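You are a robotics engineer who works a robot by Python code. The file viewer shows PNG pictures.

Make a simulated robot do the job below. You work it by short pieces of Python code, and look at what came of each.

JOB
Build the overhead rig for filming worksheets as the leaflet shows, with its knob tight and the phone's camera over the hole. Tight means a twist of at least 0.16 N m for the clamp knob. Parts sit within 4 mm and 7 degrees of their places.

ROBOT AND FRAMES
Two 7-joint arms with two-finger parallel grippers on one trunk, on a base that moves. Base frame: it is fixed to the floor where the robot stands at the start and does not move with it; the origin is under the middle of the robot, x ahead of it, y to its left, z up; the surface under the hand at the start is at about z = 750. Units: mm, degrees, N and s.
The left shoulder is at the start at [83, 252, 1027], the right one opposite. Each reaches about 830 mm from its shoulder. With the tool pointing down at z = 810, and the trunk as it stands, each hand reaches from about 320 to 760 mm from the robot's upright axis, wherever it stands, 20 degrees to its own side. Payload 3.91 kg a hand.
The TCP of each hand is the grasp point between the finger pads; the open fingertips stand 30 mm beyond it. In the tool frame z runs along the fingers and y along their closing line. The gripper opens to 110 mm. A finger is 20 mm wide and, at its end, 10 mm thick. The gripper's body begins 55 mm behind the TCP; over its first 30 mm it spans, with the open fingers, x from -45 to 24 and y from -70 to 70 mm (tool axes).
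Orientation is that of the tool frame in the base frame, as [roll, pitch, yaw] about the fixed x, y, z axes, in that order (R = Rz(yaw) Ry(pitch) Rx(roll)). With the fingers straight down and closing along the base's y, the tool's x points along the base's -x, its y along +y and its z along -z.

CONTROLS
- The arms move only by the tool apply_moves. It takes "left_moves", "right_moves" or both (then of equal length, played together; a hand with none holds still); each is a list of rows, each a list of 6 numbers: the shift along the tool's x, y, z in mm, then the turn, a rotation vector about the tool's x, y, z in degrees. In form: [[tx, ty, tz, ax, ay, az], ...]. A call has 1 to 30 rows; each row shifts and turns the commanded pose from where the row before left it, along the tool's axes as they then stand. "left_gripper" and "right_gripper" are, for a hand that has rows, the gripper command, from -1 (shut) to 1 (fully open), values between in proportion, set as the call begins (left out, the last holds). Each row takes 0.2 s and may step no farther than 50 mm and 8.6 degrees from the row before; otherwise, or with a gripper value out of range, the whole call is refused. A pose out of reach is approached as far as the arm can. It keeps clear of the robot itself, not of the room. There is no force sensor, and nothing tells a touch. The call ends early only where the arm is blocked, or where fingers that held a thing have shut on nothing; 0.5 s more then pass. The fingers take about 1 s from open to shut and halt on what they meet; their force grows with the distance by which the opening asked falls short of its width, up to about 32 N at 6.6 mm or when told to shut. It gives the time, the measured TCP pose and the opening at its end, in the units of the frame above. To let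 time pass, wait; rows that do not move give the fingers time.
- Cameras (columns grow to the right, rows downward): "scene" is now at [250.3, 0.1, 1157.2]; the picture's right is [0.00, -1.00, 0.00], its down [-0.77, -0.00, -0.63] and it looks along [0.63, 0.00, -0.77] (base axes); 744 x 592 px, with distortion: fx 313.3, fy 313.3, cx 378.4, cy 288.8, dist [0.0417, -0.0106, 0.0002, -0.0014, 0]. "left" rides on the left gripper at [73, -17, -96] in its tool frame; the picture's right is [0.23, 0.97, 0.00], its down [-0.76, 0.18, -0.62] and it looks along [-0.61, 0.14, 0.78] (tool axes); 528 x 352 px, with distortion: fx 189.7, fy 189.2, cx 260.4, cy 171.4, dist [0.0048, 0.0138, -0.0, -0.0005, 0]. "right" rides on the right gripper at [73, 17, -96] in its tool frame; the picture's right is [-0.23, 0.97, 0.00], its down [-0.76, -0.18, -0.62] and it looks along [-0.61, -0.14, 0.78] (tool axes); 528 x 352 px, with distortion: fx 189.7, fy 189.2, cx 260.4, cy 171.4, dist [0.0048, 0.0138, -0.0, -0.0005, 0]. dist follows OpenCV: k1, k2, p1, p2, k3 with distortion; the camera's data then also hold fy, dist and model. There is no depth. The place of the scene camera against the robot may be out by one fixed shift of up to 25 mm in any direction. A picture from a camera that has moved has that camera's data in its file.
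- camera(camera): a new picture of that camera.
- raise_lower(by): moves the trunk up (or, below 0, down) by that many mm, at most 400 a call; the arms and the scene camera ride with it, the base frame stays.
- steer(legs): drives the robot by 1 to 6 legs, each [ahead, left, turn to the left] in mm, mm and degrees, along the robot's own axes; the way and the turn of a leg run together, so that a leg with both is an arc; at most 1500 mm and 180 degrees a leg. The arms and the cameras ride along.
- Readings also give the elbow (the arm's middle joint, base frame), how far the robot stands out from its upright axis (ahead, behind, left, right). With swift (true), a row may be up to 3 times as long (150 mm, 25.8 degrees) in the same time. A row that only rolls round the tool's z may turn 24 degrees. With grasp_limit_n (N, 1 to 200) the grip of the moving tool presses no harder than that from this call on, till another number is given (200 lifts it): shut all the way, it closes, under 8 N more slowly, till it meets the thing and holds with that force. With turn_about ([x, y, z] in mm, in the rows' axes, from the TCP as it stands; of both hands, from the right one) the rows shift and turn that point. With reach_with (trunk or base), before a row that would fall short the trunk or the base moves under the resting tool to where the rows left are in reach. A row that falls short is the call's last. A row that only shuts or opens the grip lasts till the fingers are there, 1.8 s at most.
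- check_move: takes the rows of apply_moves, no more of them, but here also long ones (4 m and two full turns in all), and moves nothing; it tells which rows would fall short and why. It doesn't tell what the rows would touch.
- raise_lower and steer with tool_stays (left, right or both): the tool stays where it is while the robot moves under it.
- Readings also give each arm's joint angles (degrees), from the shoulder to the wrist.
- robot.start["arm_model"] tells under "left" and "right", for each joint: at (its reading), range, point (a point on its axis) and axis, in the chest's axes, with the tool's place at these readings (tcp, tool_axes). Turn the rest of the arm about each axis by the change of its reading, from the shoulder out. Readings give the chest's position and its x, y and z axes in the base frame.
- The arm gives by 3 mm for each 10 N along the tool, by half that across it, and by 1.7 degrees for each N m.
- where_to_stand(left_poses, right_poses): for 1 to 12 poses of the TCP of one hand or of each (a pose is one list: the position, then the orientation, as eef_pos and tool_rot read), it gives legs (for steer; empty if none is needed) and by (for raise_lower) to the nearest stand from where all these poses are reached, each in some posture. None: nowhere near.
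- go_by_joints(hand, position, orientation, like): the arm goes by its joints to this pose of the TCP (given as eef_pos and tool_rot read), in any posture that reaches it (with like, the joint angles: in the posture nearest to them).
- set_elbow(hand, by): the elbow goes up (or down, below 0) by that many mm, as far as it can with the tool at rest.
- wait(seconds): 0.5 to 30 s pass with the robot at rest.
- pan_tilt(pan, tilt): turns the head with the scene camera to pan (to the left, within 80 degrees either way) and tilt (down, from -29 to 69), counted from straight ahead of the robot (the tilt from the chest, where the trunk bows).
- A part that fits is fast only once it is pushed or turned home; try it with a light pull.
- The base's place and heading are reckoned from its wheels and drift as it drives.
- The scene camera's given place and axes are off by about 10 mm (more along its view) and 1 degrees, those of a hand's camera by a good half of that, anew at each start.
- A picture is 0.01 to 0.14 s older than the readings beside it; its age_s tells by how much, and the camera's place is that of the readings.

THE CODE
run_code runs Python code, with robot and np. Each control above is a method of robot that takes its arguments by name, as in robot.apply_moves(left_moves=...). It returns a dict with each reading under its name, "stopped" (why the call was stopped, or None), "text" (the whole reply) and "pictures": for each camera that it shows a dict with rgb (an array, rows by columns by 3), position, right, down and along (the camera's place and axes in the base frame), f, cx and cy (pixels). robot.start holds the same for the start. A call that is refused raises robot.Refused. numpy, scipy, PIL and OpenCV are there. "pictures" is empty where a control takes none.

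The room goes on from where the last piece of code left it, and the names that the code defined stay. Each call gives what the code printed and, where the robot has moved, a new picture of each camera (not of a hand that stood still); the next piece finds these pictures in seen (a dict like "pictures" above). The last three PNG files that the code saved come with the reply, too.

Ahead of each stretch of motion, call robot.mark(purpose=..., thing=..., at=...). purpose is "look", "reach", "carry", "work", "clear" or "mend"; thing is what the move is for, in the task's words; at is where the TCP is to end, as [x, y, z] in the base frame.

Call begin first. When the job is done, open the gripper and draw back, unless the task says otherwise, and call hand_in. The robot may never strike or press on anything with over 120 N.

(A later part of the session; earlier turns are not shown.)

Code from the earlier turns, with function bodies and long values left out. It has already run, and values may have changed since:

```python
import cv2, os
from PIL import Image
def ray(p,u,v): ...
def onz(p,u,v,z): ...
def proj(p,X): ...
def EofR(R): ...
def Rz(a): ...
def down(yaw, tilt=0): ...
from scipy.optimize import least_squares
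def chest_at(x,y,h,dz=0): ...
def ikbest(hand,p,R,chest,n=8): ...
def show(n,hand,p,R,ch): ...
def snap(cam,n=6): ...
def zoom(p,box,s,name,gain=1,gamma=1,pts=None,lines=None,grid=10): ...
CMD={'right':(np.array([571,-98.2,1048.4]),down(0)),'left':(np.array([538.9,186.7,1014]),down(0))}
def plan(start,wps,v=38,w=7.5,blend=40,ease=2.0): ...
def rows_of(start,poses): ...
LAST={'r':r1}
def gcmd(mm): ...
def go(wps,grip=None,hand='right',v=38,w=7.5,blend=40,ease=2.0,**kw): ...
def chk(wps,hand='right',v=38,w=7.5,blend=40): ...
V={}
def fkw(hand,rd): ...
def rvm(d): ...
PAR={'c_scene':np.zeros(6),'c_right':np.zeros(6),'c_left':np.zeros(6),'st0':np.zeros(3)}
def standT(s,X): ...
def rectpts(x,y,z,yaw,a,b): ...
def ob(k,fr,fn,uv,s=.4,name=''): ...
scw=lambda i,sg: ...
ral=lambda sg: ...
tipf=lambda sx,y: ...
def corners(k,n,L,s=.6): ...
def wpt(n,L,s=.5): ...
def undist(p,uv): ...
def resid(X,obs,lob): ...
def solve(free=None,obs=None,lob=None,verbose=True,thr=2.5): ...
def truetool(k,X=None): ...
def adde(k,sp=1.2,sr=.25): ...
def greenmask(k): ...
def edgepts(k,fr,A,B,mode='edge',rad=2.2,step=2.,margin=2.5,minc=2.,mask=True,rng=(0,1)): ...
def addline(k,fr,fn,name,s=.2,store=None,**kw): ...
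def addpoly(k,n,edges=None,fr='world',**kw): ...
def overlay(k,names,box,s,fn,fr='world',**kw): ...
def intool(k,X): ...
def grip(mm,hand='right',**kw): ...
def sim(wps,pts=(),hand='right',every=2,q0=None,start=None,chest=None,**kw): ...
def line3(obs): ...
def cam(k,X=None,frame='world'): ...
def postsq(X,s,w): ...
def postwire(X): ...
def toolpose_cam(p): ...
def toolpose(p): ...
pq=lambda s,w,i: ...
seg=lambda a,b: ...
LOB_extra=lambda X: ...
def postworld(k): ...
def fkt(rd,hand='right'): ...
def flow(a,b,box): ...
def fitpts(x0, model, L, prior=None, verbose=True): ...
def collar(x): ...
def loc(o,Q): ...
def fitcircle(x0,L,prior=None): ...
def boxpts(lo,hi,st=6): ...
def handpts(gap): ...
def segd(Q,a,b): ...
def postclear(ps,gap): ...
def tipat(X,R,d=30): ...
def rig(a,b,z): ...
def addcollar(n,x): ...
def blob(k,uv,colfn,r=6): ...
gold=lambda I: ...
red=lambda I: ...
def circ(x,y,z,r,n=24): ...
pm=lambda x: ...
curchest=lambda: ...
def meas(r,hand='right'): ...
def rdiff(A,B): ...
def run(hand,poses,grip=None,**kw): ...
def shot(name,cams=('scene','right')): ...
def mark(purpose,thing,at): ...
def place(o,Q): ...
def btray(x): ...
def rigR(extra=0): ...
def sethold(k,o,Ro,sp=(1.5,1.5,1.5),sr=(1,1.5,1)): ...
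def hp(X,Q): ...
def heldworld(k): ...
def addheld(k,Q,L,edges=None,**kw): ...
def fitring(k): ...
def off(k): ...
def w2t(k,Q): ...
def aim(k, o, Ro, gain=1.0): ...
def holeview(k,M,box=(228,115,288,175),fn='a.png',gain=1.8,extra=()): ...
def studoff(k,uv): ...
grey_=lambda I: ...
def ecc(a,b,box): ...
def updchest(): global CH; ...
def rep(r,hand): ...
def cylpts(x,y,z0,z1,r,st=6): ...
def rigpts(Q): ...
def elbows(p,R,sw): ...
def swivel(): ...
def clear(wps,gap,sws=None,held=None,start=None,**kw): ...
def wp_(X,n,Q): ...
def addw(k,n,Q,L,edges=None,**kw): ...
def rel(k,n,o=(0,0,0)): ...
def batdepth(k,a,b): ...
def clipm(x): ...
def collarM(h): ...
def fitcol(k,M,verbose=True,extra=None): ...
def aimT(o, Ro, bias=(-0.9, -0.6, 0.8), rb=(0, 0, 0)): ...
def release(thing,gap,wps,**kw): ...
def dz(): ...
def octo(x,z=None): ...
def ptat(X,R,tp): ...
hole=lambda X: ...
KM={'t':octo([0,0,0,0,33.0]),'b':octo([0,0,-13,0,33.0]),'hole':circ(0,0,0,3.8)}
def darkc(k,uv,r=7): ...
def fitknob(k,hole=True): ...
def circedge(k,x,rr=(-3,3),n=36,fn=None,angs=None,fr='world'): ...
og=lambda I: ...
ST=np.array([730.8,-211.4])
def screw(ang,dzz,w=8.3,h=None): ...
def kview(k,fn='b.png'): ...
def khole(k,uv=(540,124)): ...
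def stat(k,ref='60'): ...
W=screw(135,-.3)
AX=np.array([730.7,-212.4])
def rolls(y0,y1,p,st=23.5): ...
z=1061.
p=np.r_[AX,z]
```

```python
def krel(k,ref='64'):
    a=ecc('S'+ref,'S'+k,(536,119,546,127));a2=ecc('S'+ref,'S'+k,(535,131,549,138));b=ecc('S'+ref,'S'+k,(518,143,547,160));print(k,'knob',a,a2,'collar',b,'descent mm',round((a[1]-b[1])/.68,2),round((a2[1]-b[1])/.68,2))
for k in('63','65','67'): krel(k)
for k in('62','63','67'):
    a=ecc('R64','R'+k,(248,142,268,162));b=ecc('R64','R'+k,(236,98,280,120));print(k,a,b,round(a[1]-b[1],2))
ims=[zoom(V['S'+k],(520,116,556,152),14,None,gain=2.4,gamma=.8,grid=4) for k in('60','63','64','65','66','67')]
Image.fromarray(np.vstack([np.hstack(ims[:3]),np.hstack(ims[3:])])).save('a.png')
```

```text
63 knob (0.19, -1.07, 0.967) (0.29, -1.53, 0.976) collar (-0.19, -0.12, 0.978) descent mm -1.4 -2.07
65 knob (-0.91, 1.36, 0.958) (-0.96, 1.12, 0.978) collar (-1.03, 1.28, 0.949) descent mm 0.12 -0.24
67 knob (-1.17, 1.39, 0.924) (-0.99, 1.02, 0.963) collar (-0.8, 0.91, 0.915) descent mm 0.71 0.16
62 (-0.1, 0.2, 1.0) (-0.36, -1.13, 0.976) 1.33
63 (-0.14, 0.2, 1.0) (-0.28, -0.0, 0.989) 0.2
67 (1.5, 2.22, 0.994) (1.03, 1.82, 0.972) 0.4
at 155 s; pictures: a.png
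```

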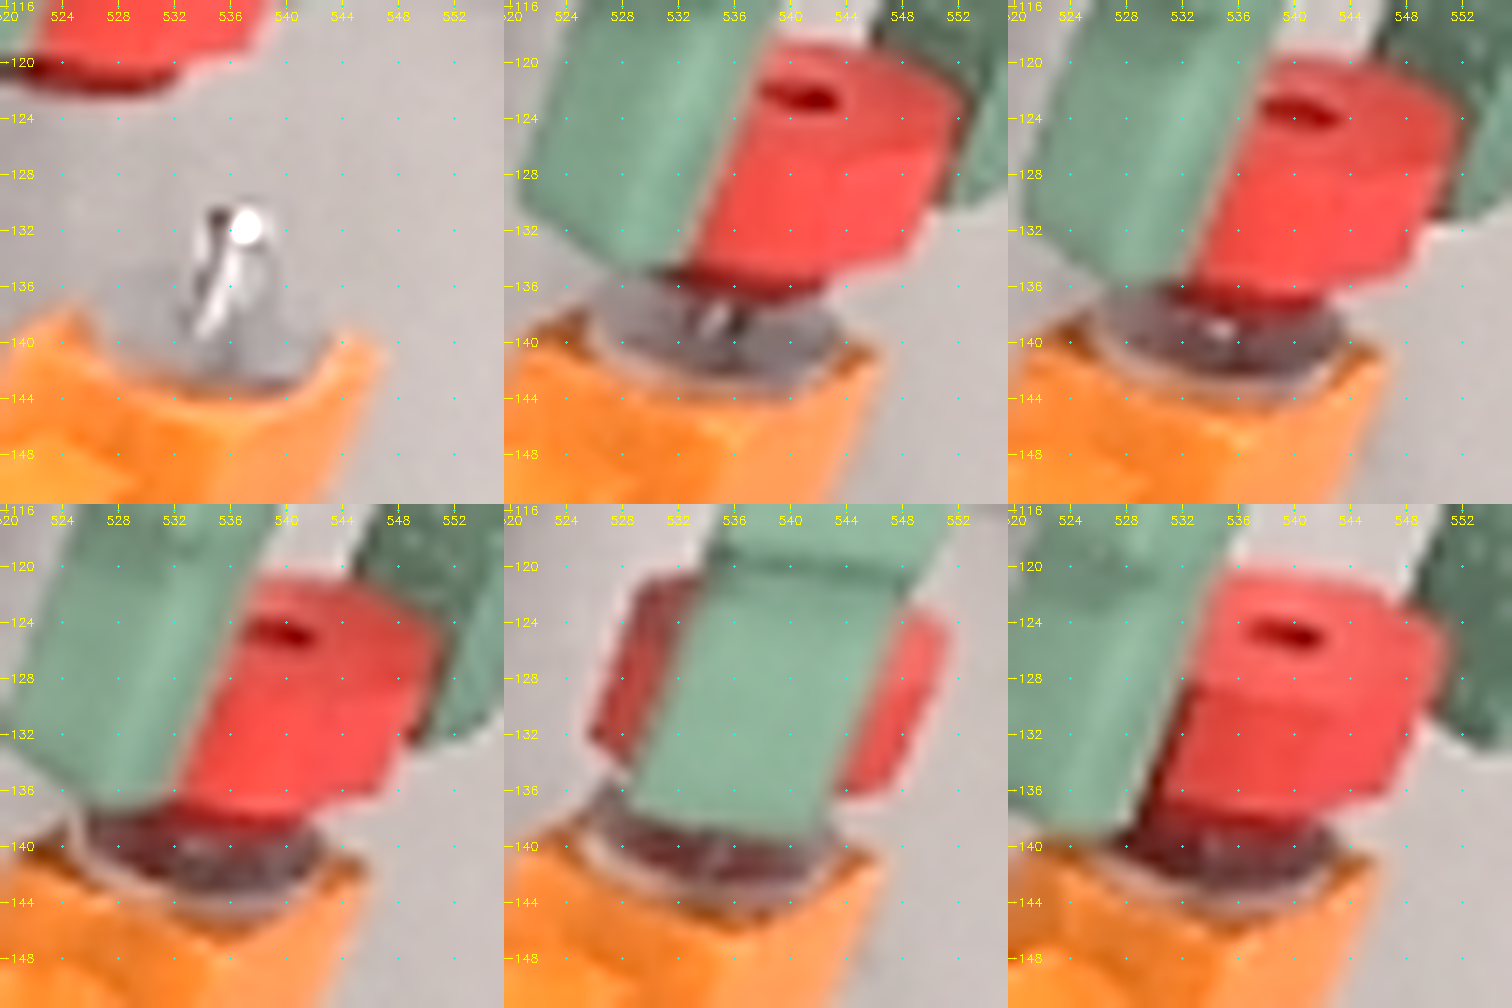

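```python
AX=np.array([730.8,-211.7]);p=np.r_[AX,1061.3];mark('work','clamp knob',np.r_[AX,1058.3])
run('right',[(p,down(0))],grip=0)
p=np.r_[AX,1058.3];run('right',[(p,down(0))]+rolls(0,-180,p,18));shot('68');V['R68']['e']='e_R16';print(dz());stat('68');krel('68');krel('68','67')
ims=[zoom(V['S'+k],(520,116,556,152),14,None,gain=2.4,gamma=.8,grid=4) for k in('64','67','68')]
Image.fromarray(np.hstack(ims)).save('a.png')
```

```text
t 156.5 stop None | cmd [ 730.8 -211.7 1061.3] meas-cmd [0.9 0.8 0.2] fk-cmd [-0.5  0.4  0.7] rot [-0.3, -0.0, 0.05] gap 32.2 
   q [139.1, 62.3, -96.5, 72.3, -84.7, 104.1, -161.9] elbow [436.2, -273.6, 1172.9] chest [175.6, 226.7, 1124.5]
t 159.3 stop None | cmd [ 730.8 -211.7 1058.3] meas-cmd [1.6 1.  3. ] fk-cmd [0.4 1.  3.1] rot [0.0, -0.4, 0.45] gap 32.2 
   q [142.3, 62.2, -101.6, 72.4, -82.4, 101.9, 17.8] elbow [433.2, -273.1, 1181.9] chest [175.6, 226.9, 1124.5]
3.125365126974657
leaflet (0.04, 0.49, 0.992) phone (-0.02, 0.19, 0.998) plateL (-0.07, 0.28, 0.998) plateF (-0.27, 0.18, 0.996) plateR (-0.33, 0.34, 0.997) sock (-0.81, 1.17, 0.942) cradle (-0.6, 0.78, 0.985) ring (-0.86, 0.82, 0.993)
68 knob (-1.62, 1.86, 0.919) (-0.76, 1.78, 0.948) collar (-1.18, 1.37, 0.935) descent mm 0.72 0.6
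68 knob (-1.34, 0.07, 0.804) (-0.11, 0.56, 0.927) collar (-0.39, 0.53, 0.969) descent mm -0.68 0.04
at 159 s; pictures: scene, right, a.png
```

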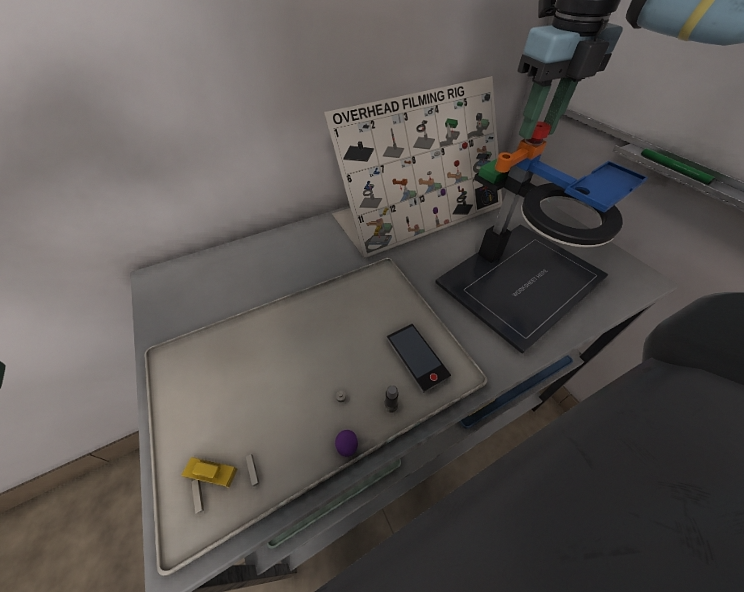

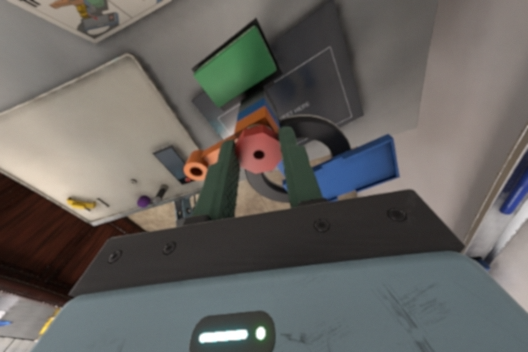

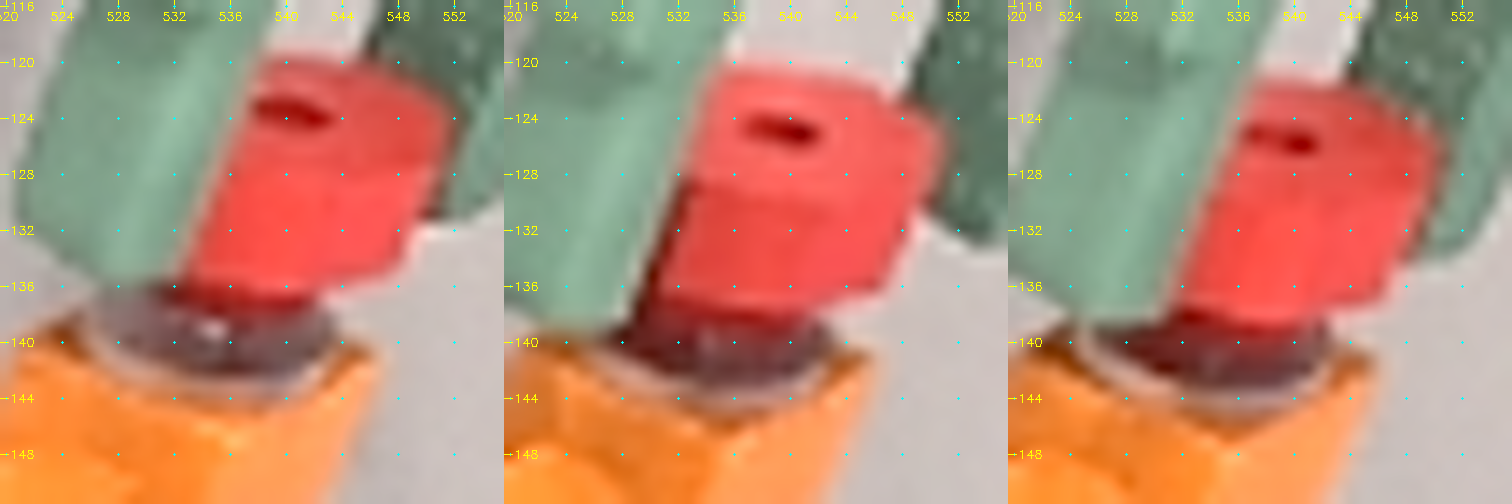

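```python
def ecc2(A,B,box,init=(0,0)):
    x0,y0,x1,y1=box;W=np.array([[1,0,x0+init[0]],[0,1,y0+init[1]]],np.float32)
    cc,W=cv2.findTransformECC(A[y0:y1,x0:x1].astype(np.float32).copy(),B.astype(np.float32),W,cv2.MOTION_TRANSLATION,(3,200,1e-7),None,1);return np.array([W[0,2]-x0,W[1,2]-y0]),cc
BG=[(335,100,400,150),(430,80,490,125),(360,190,430,245),(385,320,455,395),(640,140,740,200),(175,445,265,520),(140,335,180,370),(150,540,190,580),(325,380,405,460),(620,270,690,320)]
chrom=lambda I:(I[...,0]-I[...,2])/(I.sum(2)+10)*300
def sway(a,b):
    A=V[a]['f32'].mean(2);B=V[b]['f32'].mean(2);c=cam(a);U=[];D=[]
    for bx in BG:
        try: d,cc=ecc2(A,B,bx)
        except Exception: continue
        if cc>.97: U.append(((bx[0]+bx[2])/2,(bx[1]+bx[3])/2));D.append(d)
    def pr(x,u): return proj(c,c['position']+500*(rvm(x)@np.ravel(ray(c,*u))))[0]-u
    s=least_squares(lambda x:np.concatenate([pr(x,u)-d for u,d in zip(U,D)]),np.zeros(3),loss='soft_l1',f_scale=.05)
    return (lambda u:pr(s.x,u)),np.sqrt(np.mean(s.fun**2))
def moved(a,b,boxes):
    f,r=sway(a,b);out=[]
    for n,(bx,fn) in boxes.items():
        try: d,cc=ecc2(fn(V[a]['f32']),fn(V[b]['f32']),bx)
        except Exception: out.append(n+' ?');continue
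        d=d-f(((bx[0]+bx[2])/2,(bx[1]+bx[3])/2));out.append('%s %.2f %.2f (%.2f)'%(n,*d,cc))
    print(b,'r%.2f'%r,' | '.join(out))
gray=lambda I:I.mean(2)
BX={'knob':((530,116,556,137),lambda I:np.clip((I[...,0]-I[...,1])/(I.sum(2)+10)*300,15,None)),'sock':((492,146,516,172),chrom),'cradle':((590,155,650,212),chrom),'ring':((570,222,626,250),gray),'bat':((474,160,500,188),gray),'foot':((476,222,512,262),gray),'plF':((505,325,545,358),gray)}
for k in('63','65','66','67','68'): moved('S64','S'+k,BX)
```

```text
S63 r0.14 knob 0.43 -1.08 (1.00) | sock -0.05 -0.33 (1.00) | cradle 0.20 -0.33 (0.99) | ring 0.02 -0.07 (0.99) | bat 0.03 -0.07 (1.00) | foot 0.04 -0.05 (1.00) | plF 0.09 0.01 (1.00)
S65 r0.44 knob -0.41 0.99 (0.99) | sock -0.49 0.44 (1.00) | cradle -0.47 0.37 (0.99) | ring -0.62 0.29 (0.98) | bat -0.14 0.26 (0.98) | foot -0.19 0.18 (0.99) | plF -0.23 -0.03 (0.99)
S66 r0.16 knob 8.32 1.22 (0.49) | sock -0.20 0.13 (1.00) | cradle -0.29 0.24 (0.99) | ring -0.17 0.03 (1.00) | bat -0.01 0.11 (0.99) | foot -0.07 0.03 (1.00) | plF -0.07 0.01 (1.00)
S67 r0.25 knob -2.12 0.80 (0.95) | sock -0.45 0.34 (1.00) | cradle -0.41 0.21 (0.99) | ring -0.42 0.20 (0.98) | bat -0.13 0.17 (0.98) | foot -0.12 0.12 (0.99) | plF -0.14 0.01 (0.99)
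S68 r0.30 knob -1.17 1.68 (0.99) | sock -0.73 0.77 (1.00) | cradle -0.49 0.35 (0.99) | ring -0.77 0.49 (0.98) | bat -0.25 0.28 (0.98) | foot -0.12 0.16 (0.99) | plF -0.21 0.04 (0.99)
at 159 s; pictures: none, as the robot has not moved
```

```python
def sway(a,b,verbose=False):
    A=V[a]['f32'].mean(2);B=V[b]['f32'].mean(2);U=[];D=[]
    for bx in BG:
        try: d,cc=ecc2(A,B,bx)
        except Exception: continue
        if verbose: print(bx,d.round(2).tolist(),round(cc,3))
        if cc>.97: U.append(((bx[0]+bx[2])/2,(bx[1]+bx[3])/2));D.append(d)
    def M(u):
        x=(u[0]-378.4)/313.3;y=(u[1]-288.8)/313.3;return np.array([[x*y,-(1+x*x),y],[1+y*y,-x*y,-x]])
    s=least_squares(lambda x:np.concatenate([M(u)@x-d for u,d in zip(U,D)]),np.zeros(3),loss='soft_l1',f_scale=.05)
    return (lambda u:M(u)@s.x),np.sqrt(np.mean(s.fun**2))
sway('S64','S68',True)
for k in('63','65','66','67','68'): moved('S64','S'+k,BX)
```

```text
(335, 100, 400, 150) [-0.09000000357627869, 0.46000000834465027] 0.979
(430, 80, 490, 125) [-0.23000000417232513, 0.4699999988079071] 0.979
(360, 190, 430, 245) [-0.09000000357627869, 0.28999999165534973] 0.985
(385, 320, 455, 395) [-0.1899999976158142, 0.20999999344348907] 0.994
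(640, 140, 740, 200) [-0.8100000023841858, 0.3199999928474426] 0.981
(175, 445, 265, 520) [0.2199999988079071, -0.09000000357627869] 0.994
(140, 335, 180, 370) [0.27000001072883606, 0.20000000298023224] 0.988
(150, 540, 190, 580) [0.3400000035762787, -0.3499999940395355] 0.987
(325, 380, 405, 460) [-0.20000000298023224, 0.07999999821186066] 0.994
(620, 270, 690, 320) [-0.30000001192092896, 0.029999999329447746] 0.995
S63 r0.14 knob 0.43 -1.08 (1.00) | sock -0.05 -0.32 (1.00) | cradle 0.19 -0.33 (0.99) | ring 0.02 -0.07 (0.99) | bat 0.03 -0.07 (1.00) | foot 0.04 -0.05 (1.00) | plF 0.09 0.01 (1.00)
S65 r0.43 knob -0.42 0.99 (0.99) | sock -0.49 0.45 (1.00) | cradle -0.48 0.37 (0.99) | ring -0.63 0.29 (0.98) | bat -0.14 0.26 (0.98) | foot -0.19 0.18 (0.99) | plF -0.23 -0.03 (0.99)
S66 r0.16 knob 8.32 1.22 (0.49) | sock -0.20 0.13 (1.00) | cradle -0.29 0.24 (0.99) | ring -0.17 0.03 (1.00) | bat -0.01 0.11 (0.99) | foot -0.07 0.03 (1.00) | plF -0.07 0.01 (1.00)
S67 r0.25 knob -2.12 0.79 (0.95) | sock -0.45 0.34 (1.00) | cradle -0.41 0.21 (0.99) | ring -0.42 0.19 (0.98) | bat -0.13 0.17 (0.98) | foot -0.12 0.12 (0.99) | plF -0.14 0.00 (0.99)
S68 r0.30 knob -1.17 1.68 (0.99) | sock -0.73 0.76 (1.00) | cradle -0.50 0.34 (0.99) | ring -0.78 0.49 (0.98) | bat -0.25 0.28 (0.98) | foot -0.12 0.15 (0.99) | plF -0.21 0.03 (0.99)
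at 159 s; pictures: none, as the robot has not moved
```

```python
BGZ=[960,1000,790,762,915,760,760,760,780,750]
def sway(a,b,verbose=False):
    A=V[a]['f32'].mean(2);B=V[b]['f32'].mean(2);c=cam(a);Q=[];D=[]
    for bx,z in zip(BG,BGZ):
        try: d,cc=ecc2(A,B,bx)
        except Exception: continue
        if cc>.97: Q.append(onz(c,(bx[0]+bx[2])/2,(bx[1]+bx[3])/2,z));D.append(d)
    Q=np.array(Q);D=np.array(D);o=c['position']
    pr=lambda x,Q:proj(c,o+(np.array(Q)-o-x[:3])@rvm(x[3:]))-proj(c,Q)
    s=least_squares(lambda x:np.r_[(pr(x,Q)-D).ravel(),x[:3]*.02,x[3:]*.3],np.zeros(6),loss='soft_l1',f_scale=.05)
    if verbose: print(s.x.round(2).tolist(),Q.round())
    return (lambda X:pr(s.x,X)[0]),np.sqrt(np.mean(s.fun**2))
def moved(a,b,boxes):
    f,r=sway(a,b);out=[];c=cam(a)
    for n,(bx,fn,z) in boxes.items():
        try: d,cc=ecc2(fn(V[a]['f32']),fn(V[b]['f32']),bx)
        except Exception: out.append(n+' ?');continue
        d=d-f(onz(c,(bx[0]+bx[2])/2,(bx[1]+bx[3])/2,z));out.append('%s %.2f %.2f (%.2f)'%(n,*d,cc))
    print(b,'r%.2f'%r,' | '.join(out))
for n,z in zip(BX,(1040,1010,980,940,965,790,760)): BX[n]=BX[n][:2]+(z,)
sway('S64','S68',True)
for k in('60','63','65','66','67','68'): moved('S64','S'+k,BX)
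```

```text
[-0.45, -0.35, 0.99, 0.02, -0.01, 0.01] [[1018.  -22.  960.]
 [ 958. -210. 1000.]
 [ 901.  -46.  790.]
 [ 553.   50.  762.]
 [ 677. -594.  915.]
 [ 483.  382.  760.]
 [ 725.  470.  760.]
 [ 422.  439.  760.]
 [ 482.  175.  780.]
 [ 520. -464.  750.]]
S60 r0.04 knob ? | sock 0.23 -0.31 (1.00) | cradle -0.01 -0.12 (0.99) | ring -0.08 -0.05 (0.98) | bat 0.06 0.05 (0.99) | foot -0.04 0.02 (1.00) | plF -0.02 0.00 (1.00)
S63 r0.04 knob 0.30 -0.95 (1.00) | sock -0.12 -0.24 (1.00) | cradle -0.02 -0.26 (0.99) | ring -0.15 -0.07 (0.99) | bat -0.04 0.00 (1.00) | foot -0.04 -0.01 (1.00) | plF 0.03 -0.04 (1.00)
S65 r0.03 knob 0.01 0.51 (0.99) | sock -0.14 -0.00 (1.00) | cradle 0.04 0.07 (0.99) | ring -0.10 0.05 (0.98) | bat 0.10 -0.10 (0.98) | foot -0.08 0.05 (0.99) | plF 0.03 -0.02 (0.99)
S66 r0.04 knob 8.54 1.04 (0.49) | sock -0.03 -0.02 (1.00) | cradle -0.05 0.16 (0.99) | ring 0.04 -0.01 (1.00) | bat 0.11 -0.03 (0.99) | foot -0.01 -0.04 (1.00) | plF -0.00 0.02 (1.00)
S67 r0.05 knob -1.88 0.52 (0.95) | sock -0.23 0.07 (1.00) | cradle -0.13 0.03 (0.99) | ring -0.11 0.03 (0.98) | bat 0.02 -0.04 (0.98) | foot -0.06 0.05 (0.99) | plF 0.02 -0.01 (0.99)
S68 r0.08 knob -0.87 1.34 (0.99) | sock -0.47 0.45 (1.00) | cradle -0.14 0.12 (0.99) | ring -0.41 0.30 (0.98) | bat -0.07 0.03 (0.98) | foot -0.04 0.06 (0.99) | plF -0.01 0.02 (0.99)
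at 159 s; pictures: none, as the robot has not moved
```

```python
p=np.r_[AX,1058.3];mark('work','clamp knob',p)
run('right',rolls(-180,-315,p,18));shot('69');print(dz());moved('S64','S69',BX)
e=EofR(fkt(LAST['r'])[1]@CMD['right'][1].T);print(e)
if abs(e[2])<.9:
    p=np.r_[AX,1060.];run('right',[CMD['right'],(p,down(-315))]+rolls(-315,0,p),grip=47);shot('70');V['R70']['e']='e_R16'
    moved('S67','S70',BX);fitknob('R70');off('R70')
    ims=[zoom(V['S'+k],(520,116,556,152),14,None,gain=2.4,gamma=.8,grid=4) for k in('67','69','70')]
    Image.fromarray(np.hstack(ims)).save('a.png')
```

```text
t 161.5 stop None | cmd [ 730.8 -211.7 1058.3] meas-cmd [1.2 0.6 2.5] fk-cmd [0.1 0.7 2.8] rot [-0.21, -0.21, -0.05] gap 32.2 
   q [144.2, 62.0, -104.6, 72.5, -81.4, 101.0, 152.9] elbow [433.5, -275.0, 1187.6] chest [175.4, 226.9, 1124.3]
2.8113944508263558
S69 r0.03 knob 7.84 2.07 (0.45) | sock -0.83 0.09 (0.99) | cradle -0.37 -0.18 (1.00) | ring -0.51 -0.15 (0.99) | bat -0.10 0.00 (0.97) | foot -0.06 0.04 (0.99) | plF 0.03 -0.04 (0.99)
[-0.1 -0.3 -0.1]
t 165.5 stop None | cmd [ 730.8 -211.7 1060. ] meas-cmd [-0.5  0.9  0.4] fk-cmd [-0.6  0.6  1.8] rot [-0.0, -0.1, -0.05] gap 47.4 
   q [139.3, 62.5, -96.6, 72.6, -84.6, 103.9, -161.9] elbow [436.1, -274.1, 1173.3] chest [174.5, 228.0, 1123.6]
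S70 r0.08 knob -0.77 0.58 (0.99) | sock -0.11 -0.05 (0.99) | cradle -0.06 -0.02 (0.99) | ring -0.05 -0.07 (0.98) | bat -0.07 0.03 (0.99) | foot 0.02 -0.04 (1.00) | plF 0.04 -0.07 (0.99)
rms 0.62 14
  h [-0.14, 0.55, 16.51, -0.65, 0.21, 0.43] +- [0.79, 0.24, 1.12, 1.0, 1.12, 1.0]
  bad: []
held origin in rig [-0.44, 1.04, 1044.3] rot [-0.8, 0.15, -17.55]
at 165 s; pictures: scene, right, a.png
```

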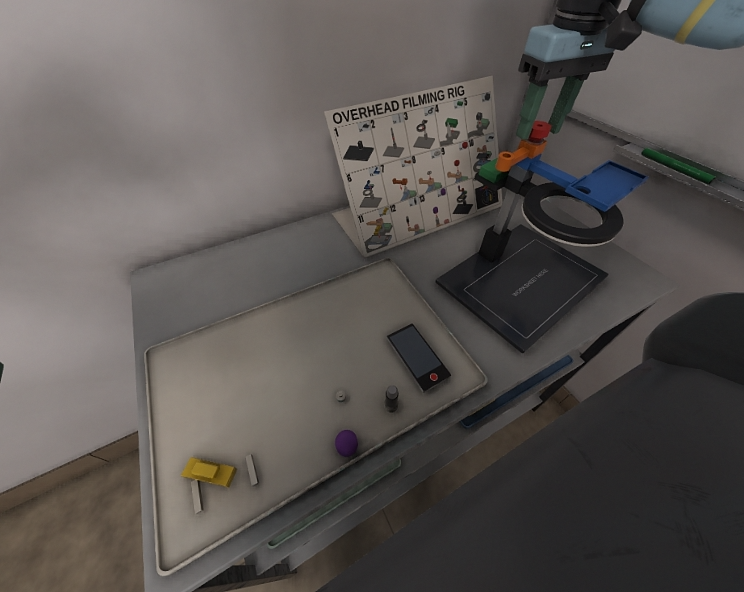

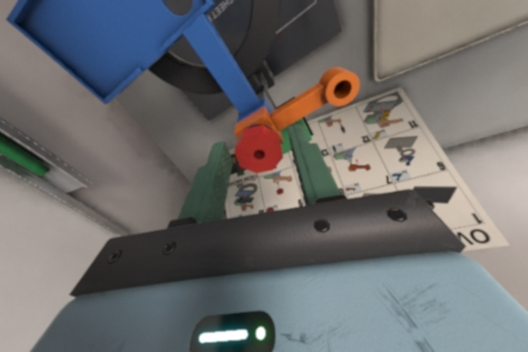

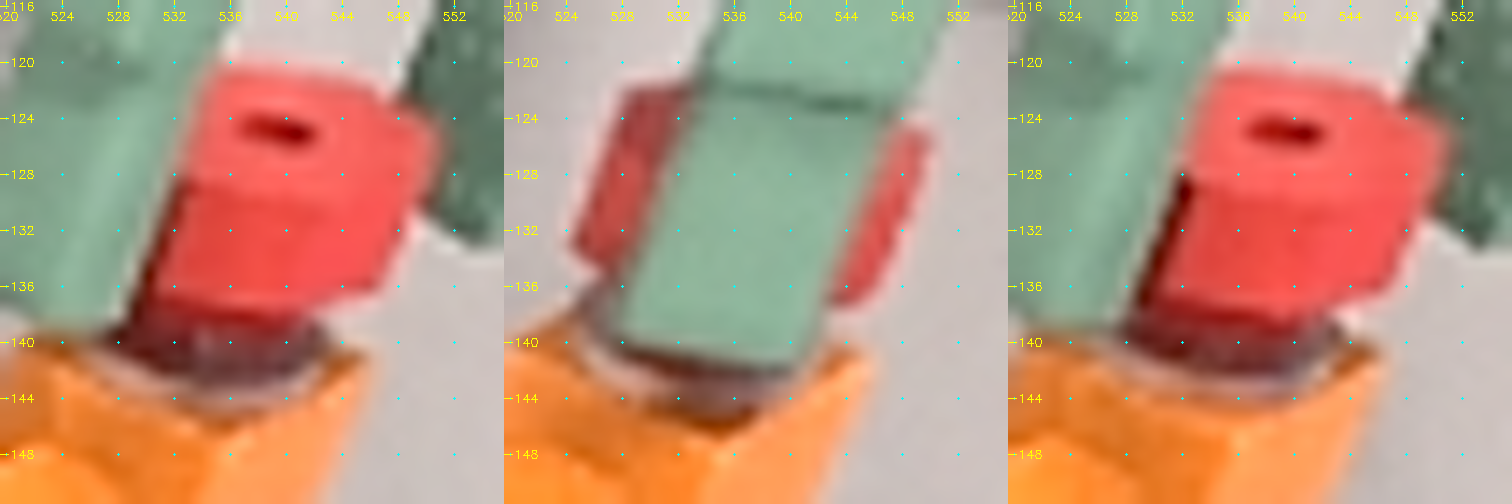

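```python
c=cam('S61');print((proj(c,[*ST,1030])-proj(c,[*ST,1040]))/10*100)
# axis as the scene camera sees it
def axpt(k,uv):
    c=cam(k);d=np.ravel(ray(c,*uv));o=c['position'];t=((ST-o[:2])@d[:2])/(d[:2]@d[:2]);return o+t*d
red=lambda I:I[...,0]
for k,uv in(('S61',(542.5,118)),('S62',(542,119.7)),('S63',(540.7,122.5)),('S64',(540.4,123.5)),('S67',(539.3,124.8)),('S70',(539.3,125))): print(k,axpt(k,uv).round(1))
h=axpt('S61',(542.5,118));h2=axpt('S63',(540.7,122.5))
ims=[]
for k,hh in(('S61',h),('S63',h2)):
    ims.append(overlay(k,[circ(hh[0],hh[1],hh[2],4),circ(hh[0],hh[1],hh[2]-18,10),circ(hh[0],hh[1],1020.5,14),place([*hh,0],KM['t']),place([*hh,0],KM['b'])],(520,110,560,150),20,None,gain=2.2,gamma=.8,grid=4))
ims2=[zoom(V[k],(520,110,560,150),20,None,gain=2.2,gamma=.8,grid=4) for k in('S61','S63')]
Image.fromarray(np.vstack([np.hstack(ims),np.hstack(ims2)])).save('a.png')
```

```text
[[-25.3  66. ]]
S61 [ 730.8 -211.4 1051.5]
S62 [ 730.7 -211.5 1049. ]
S63 [ 730.9 -211.3 1044.9]
S64 [ 730.8 -211.4 1043.6]
S67 [ 731.2 -211.  1042.3]
S70 [ 731.3 -210.9 1041.2]
at 165 s; pictures: a.png
```

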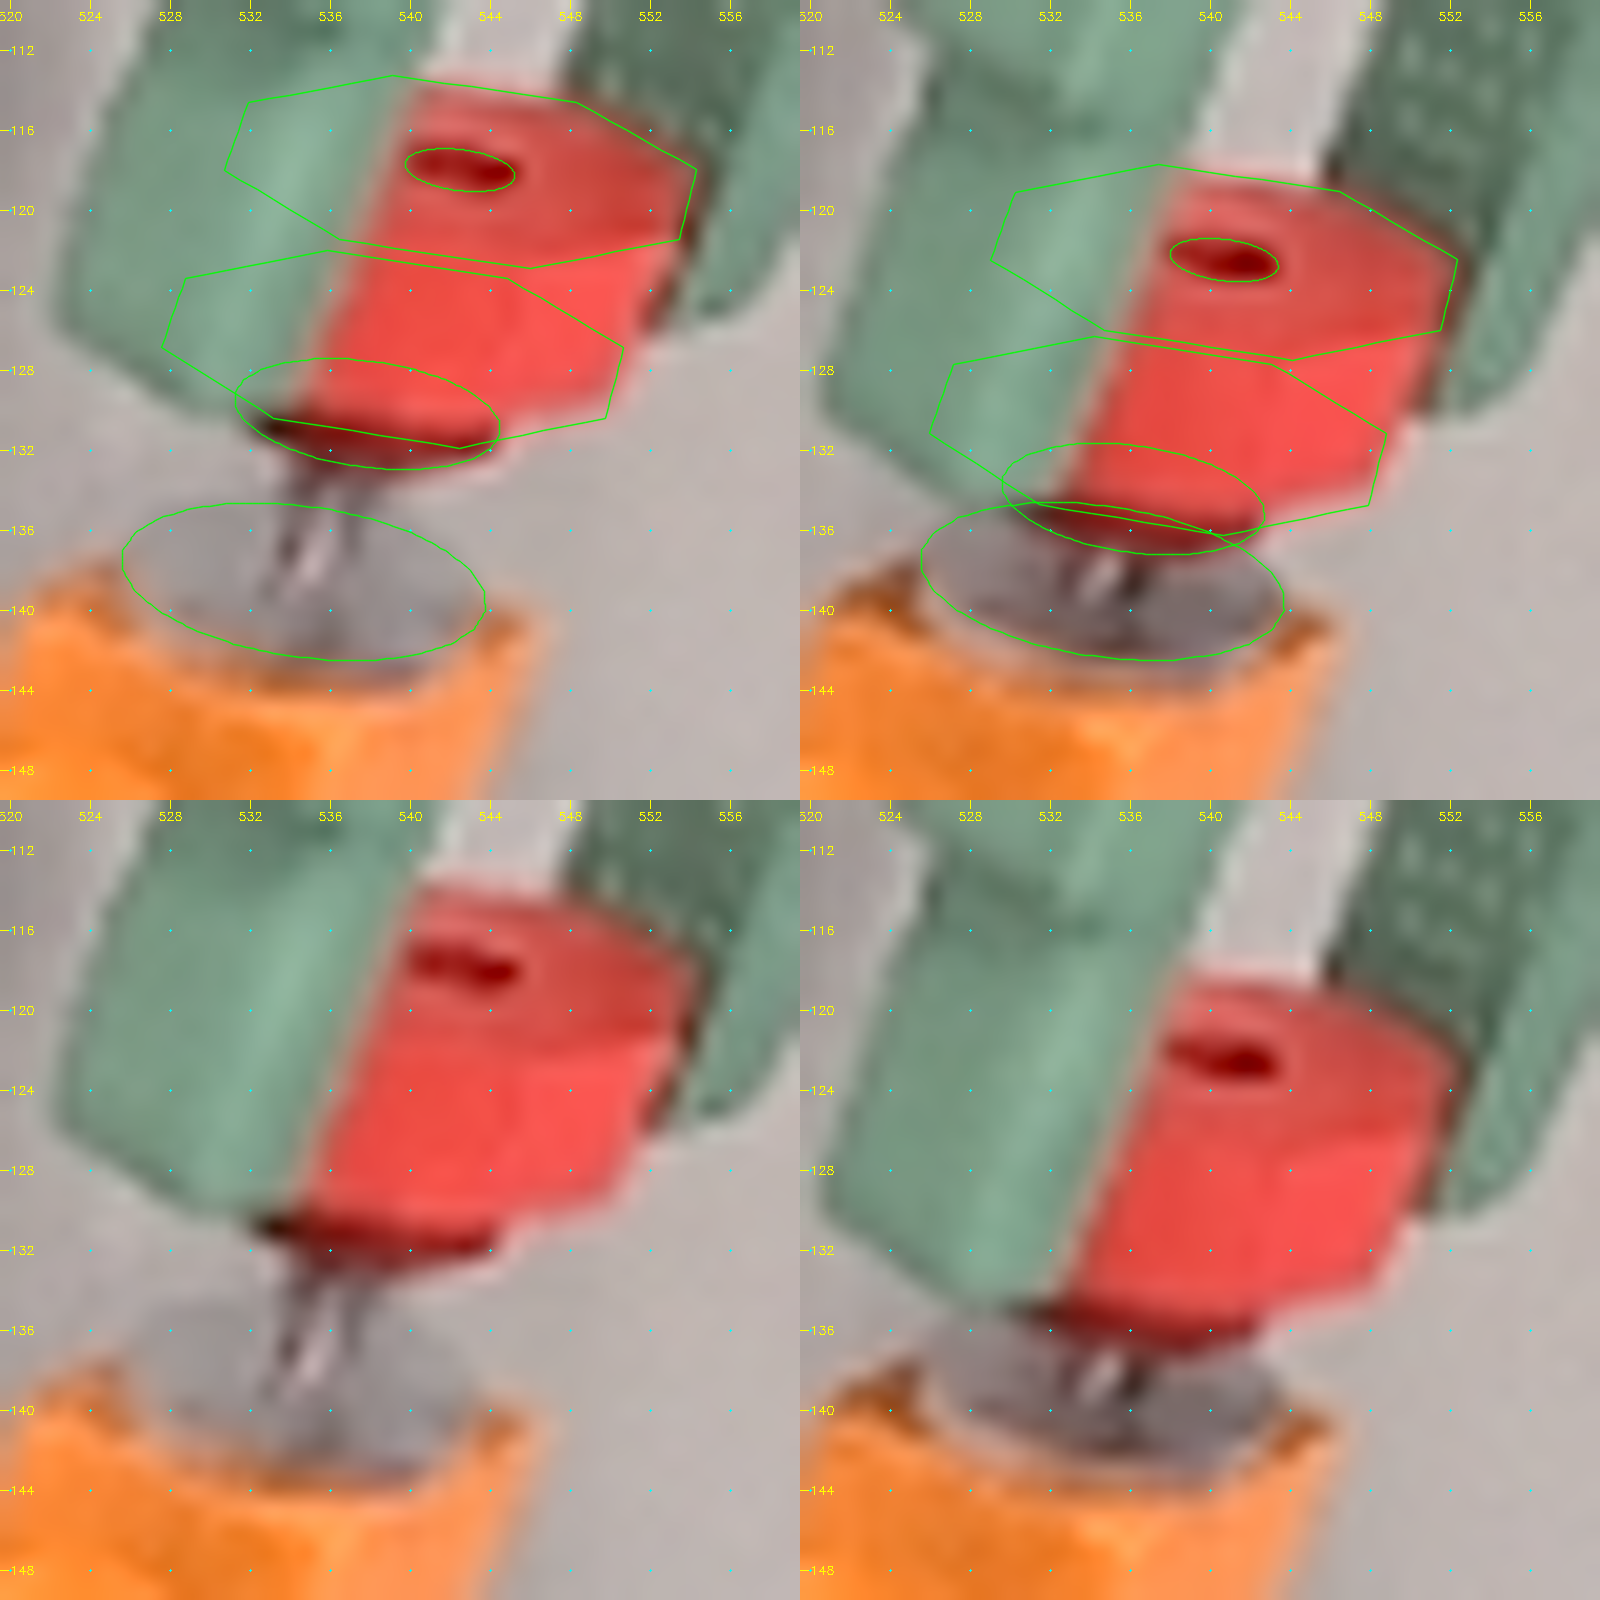

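```python
AX=np.array([730.8,-211.7])
p=np.r_[AX,1058.];mark('work','clamp knob',p)
run('right',[(np.r_[AX,1060.],down(0))],grip=0)
run('right',[(p,down(0))]+rolls(0,-315,p,21));shot('71');print(dz());moved('S64','S71',BX)
e=EofR(fkt(LAST['r'])[1]@CMD['right'][1].T);print(e)
if abs(e[2])<.9:
    p=np.r_[AX,1059.];run('right',[CMD['right'],(p,down(-315))]+rolls(-315,0,p),grip=47);shot('72');V['R72']['e']='e_R16'
    moved('S70','S72',BX);moved('S67','S72',BX);fitknob('R72');off('R72')
    ims=[zoom(V['S'+k],(520,116,556,152),14,None,gain=2.4,gamma=.8,grid=4) for k in('70','71','72')]
    Image.fromarray(np.hstack(ims)).save('a.png')
    for k in('67','70','72'):
        uv=blob('S'+k,(539.3,125.2),lambda I:np.median(I[...,0])-I[...,0],3);print(np.round(uv,2).tolist(),axpt('S'+k,uv).round(2).tolist())
```

```text
t 166.2 stop None | cmd [ 730.8 -211.7 1060. ] meas-cmd [-0.3  0.8  0.5] fk-cmd [-0.4 -0.1  2.2] rot [0.1, 0.2, 0.25] gap 32.3 
   q [139.3, 62.3, -96.6, 72.0, -84.4, 104.2, -162.2] elbow [438.4, -273.9, 1173.8] chest [174.5, 228.0, 1123.6]
t 170.0 stop None | cmd [ 730.8 -211.7 1058. ] meas-cmd [0.4 0.2 2.4] fk-cmd [-0.6  1.1  2.6] rot [-0.28, -0.14, -0.25] gap 32.3 
   q [144.1, 62.0, -104.6, 72.7, -81.5, 101.1, 153.2] elbow [432.2, -271.5, 1187.9] chest [174.8, 227.0, 1124.4]
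2.592966869388647
S71 r0.11 knob 7.82 4.33 (0.43) | sock -0.63 0.45 (1.00) | cradle -0.09 0.16 (0.99) | ring -0.40 0.28 (0.98) | bat 0.00 0.04 (0.97) | foot -0.07 0.08 (0.99) | plF 0.05 0.05 (0.99)
[-0.3 -0.1 -0.2]
t 174.0 stop None | cmd [ 730.8 -211.7 1059. ] meas-cmd [ 0.6 -0.2  1. ] fk-cmd [-0.5  0.9  0.8] rot [0.0, 0.0, 0.05] gap 47.3 
   q [138.2, 62.5, -95.6, 72.5, -84.9, 103.9, -161.9] elbow [438.4, -272.5, 1173.7] chest [174.9, 226.9, 1124.8]
S72 r0.06 knob -0.19 0.70 (1.00) | sock -0.04 0.06 (1.00) | cradle 0.11 0.01 (1.00) | ring -0.06 -0.03 (0.99) | bat 0.07 -0.16 (0.98) | foot -0.00 -0.04 (0.99) | plF -0.01 -0.05 (0.98)
S72 r0.05 knob -0.91 1.31 (0.99) | sock -0.06 0.07 (0.99) | cradle 0.06 0.07 (0.99) | ring 0.05 0.06 (0.99) | bat 0.02 -0.02 (0.99) | foot -0.04 -0.01 (1.00) | plF 0.01 0.03 (0.99)
rms 0.59 16
  h [-0.08, 0.55, 16.29, -0.51, 0.13, -0.08] +- [0.66, 0.24, 0.98, 0.93, 1.11, 0.92]
  bad: []
held origin in rig [-0.36, 0.74, 1042.84] rot [-0.58, 0.2, -18.05]
[539.88, 124.95] [730.6, -211.59, 1042.26]
[539.77, 125.01] [730.85, -211.35, 1041.33]
[538.96, 126.84] [730.59, -211.6, 1040.15]
at 174 s; pictures: scene, a.png
```

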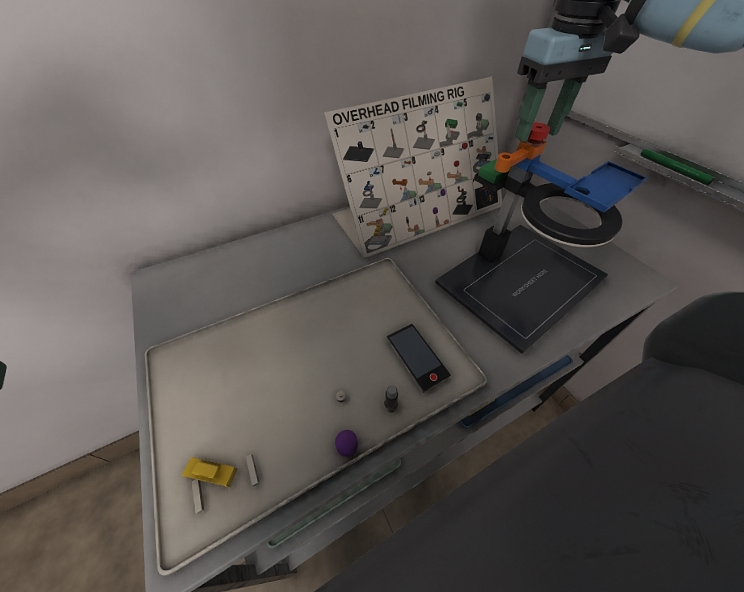

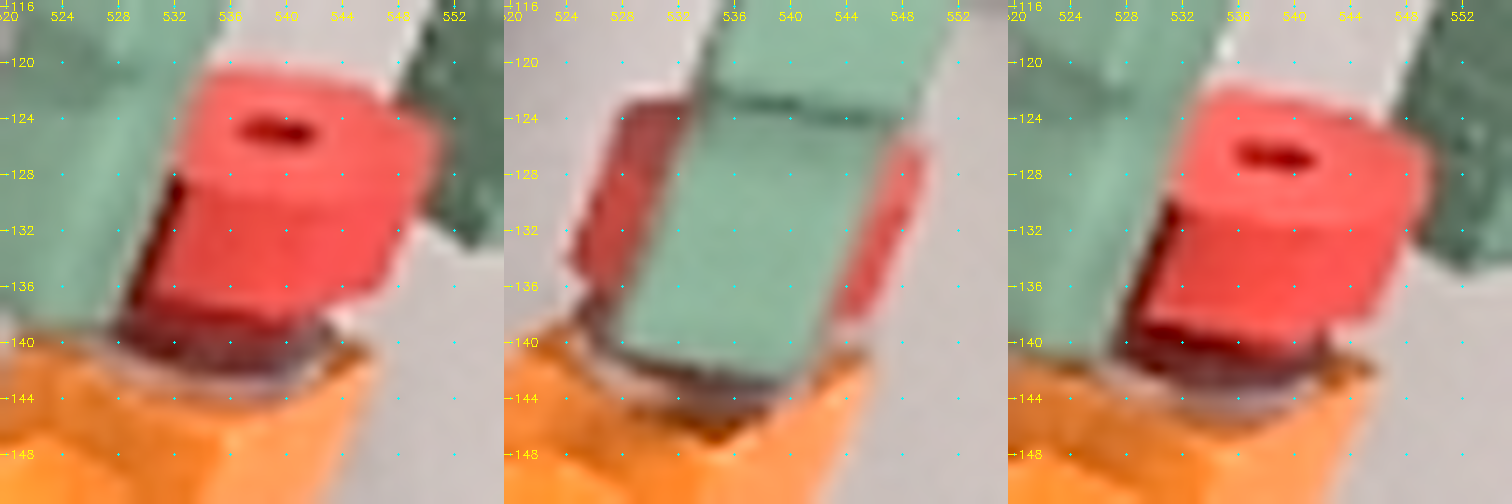

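```python
BX2={k:BX[k] for k in('sock','cradle','ring','plF')}
def shifts(a,b,boxes):
    f,r=sway(a,b);c=cam(a);o={}
    for n,(bx,fn,z) in boxes.items():
        try: d,cc=ecc2(fn(V[a]['f32']),fn(V[b]['f32']),bx);o[n]=(d-f(onz(c,(bx[0]+bx[2])/2,(bx[1]+bx[3])/2,z))) if cc>.9 else np.array([9,9.])
        except Exception: o[n]=np.array([9,9.])
    return o
def feel(name,ref='S72'):
    shot(name);r=LAST['r'];lag=np.mean([EofR(fkt(r)[1]@CMD['right'][1].T)[2],EofR(meas(r,'right')[1]@CMD['right'][1].T)[2]]);s=shifts(ref,'S'+name,BX2)
    gap=[v for k,v in r.items() if k.startswith('right') and ('open' in k or 'gap' in k)]
    print('   >>',name,'lag %.2f'%lag,'dz %.1f'%dz(),gap,{k:v.round(1).tolist() for k,v in s.items()})
    return lag>.8 or np.abs(s['plF']).max()>.4 or np.abs(s['cradle']).max()>1.3 or np.abs(s['sock']).max()>1.6
p=np.r_[AX,1057.5];mark('work','clamp knob',p)
run('right',[(np.r_[AX,1059.],down(0))],grip=0)
run('right',[(p,down(0))]+rolls(0,-135,p,21));YK=-135;hit=feel('73_135')
while not hit and YK>-315:
    run('right',[(p,down(YK-15)),(p,down(YK-30))]);YK-=30;hit=feel('73_%d'%-YK)
print(YK,hit)
```

```text
t 174.5 stop None | cmd [ 730.8 -211.7 1059. ] meas-cmd [ 0.7 -0.2  1. ] fk-cmd [-0.4  0.5  0.9] rot [0.0, 0.0, 0.15] gap 32.5 
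   q [138.2, 62.5, -95.6, 72.4, -84.9, 103.9, -162.0] elbow [438.4, -272.5, 1173.7] chest [174.9, 226.9, 1124.9]
t 176.7 stop None | cmd [ 730.8 -211.7 1057.5] meas-cmd [1.3 0.4 2.4] fk-cmd [0.2 1.7 2.1] rot [-0.07, -0.35, -0.35] gap 32.2 
   q [142.7, 62.2, -102.4, 72.7, -82.2, 101.6, -26.6] elbow [432.3, -273.4, 1181.0] chest [175.4, 227.3, 1123.4]
   >> 73_135 lag -0.31 dz 2.1 [32.2] {'sock': [-0.2, 0.2], 'cradle': [-0.1, 0.1], 'ring': [-0.1, 0.2], 'plF': [0.0, 0.0]}
t 177.5 stop None | cmd [ 730.8 -211.7 1057.5] meas-cmd [ 1.4 -0.1  2.3] fk-cmd [0.4 1.4 2.3] rot [-0.12, -0.34, 0.05] gap 32.2 
   q [142.3, 62.3, -101.7, 72.7, -82.5, 101.8, 3.1] elbow [432.2, -274.5, 1182.4] chest [175.7, 227.3, 1123.4]
   >> 73_165 lag 0.03 dz 2.3 [32.2] {'sock': [-0.2, 0.1], 'cradle': [-0.1, 0.2], 'ring': [-0.2, 0.2], 'plF': [-0.1, -0.1]}
t 178.3 stop None | cmd [ 730.8 -211.7 1057.5] meas-cmd [1.9 1.3 0.7] fk-cmd [0.5 0.8 2.6] rot [0.02, -0.32, -0.05] gap 32.2 
   q [141.8, 62.3, -100.9, 72.5, -82.8, 102.1, 33.0] elbow [434.3, -272.6, 1183.0] chest [175.6, 227.3, 1123.4]
   >> 73_195 lag -0.03 dz 2.6 [32.2] {'sock': [-0.1, -0.1], 'cradle': [-0.1, 0.2], 'ring': [-0.2, 0.2], 'plF': [-0.1, -0.1]}
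t 179.2 stop None | cmd [ 730.8 -211.7 1057.5] meas-cmd [1.9 1.7 0.5] fk-cmd [0.2 1.2 1.7] rot [-0.21, -0.21, -0.15] gap 32.2 
   q [143.0, 62.1, -103.1, 72.6, -82.0, 101.4, 63.2] elbow [431.9, -271.5, 1182.2] chest [175.8, 227.5, 1124.6]
   >> 73_225 lag -0.16 dz 1.7 [32.2] {'sock': [0.0, -0.2], 'cradle': [-0.1, 0.1], 'ring': [-0.2, 0.3], 'plF': [-0.0, 0.0]}
t 180.0 stop None | cmd [ 730.8 -211.7 1057.5] meas-cmd [1.8 0.9 0.4] fk-cmd [-0.   0.1  2.1] rot [-0.04, -0.22, 0.25] gap 32.2 
   q [142.6, 62.2, -102.4, 72.4, -82.2, 101.6, 92.7] elbow [431.2, -273.1, 1177.3] chest [175.6, 227.4, 1124.6]
   >> 73_255 lag 0.19 dz 2.1 [32.2] {'sock': [0.1, -0.4], 'cradle': [-0.0, 0.1], 'ring': [-0.1, 0.0], 'plF': [0.0, -0.0]}
t 180.8 stop None | cmd [ 730.8 -211.7 1057.5] meas-cmd [1.8 0.8 0.3] fk-cmd [0.3 0.5 1.4] rot [0.17, -0.15, 0.15] gap 32.2 
   q [144.8, 61.9, -105.9, 72.4, -80.7, 100.5, 122.5] elbow [434.8, -277.0, 1187.1] chest [175.8, 227.4, 1124.1]
   >> 73_285 lag 0.17 dz 1.4 [32.2] {'sock': [-0.0, -0.7], 'cradle': [-0.2, 0.0], 'ring': [-0.2, -0.0], 'plF': [0.0, -0.0]}
t 181.5 stop None | cmd [ 730.8 -211.7 1057.5] meas-cmd [ 0.3 -0.3  1.7] fk-cmd [-0.3  0.7  2. ] rot [0.07, -0.35, 0.05] gap 32.2 
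   q [144.6, 62.2, -105.3, 72.9, -81.1, 100.6, 153.0] elbow [433.4, -275.2, 1186.7] chest [175.9, 227.5, 1124.1]
   >> 73_315 lag 0.01 dz 2.0 [32.2] {'sock': [0.1, -0.6], 'cradle': [-0.1, 0.1], 'ring': [-0.2, 0.2], 'plF': [0.0, -0.0]}
-315 False
at 182 s; pictures: scene, right
```

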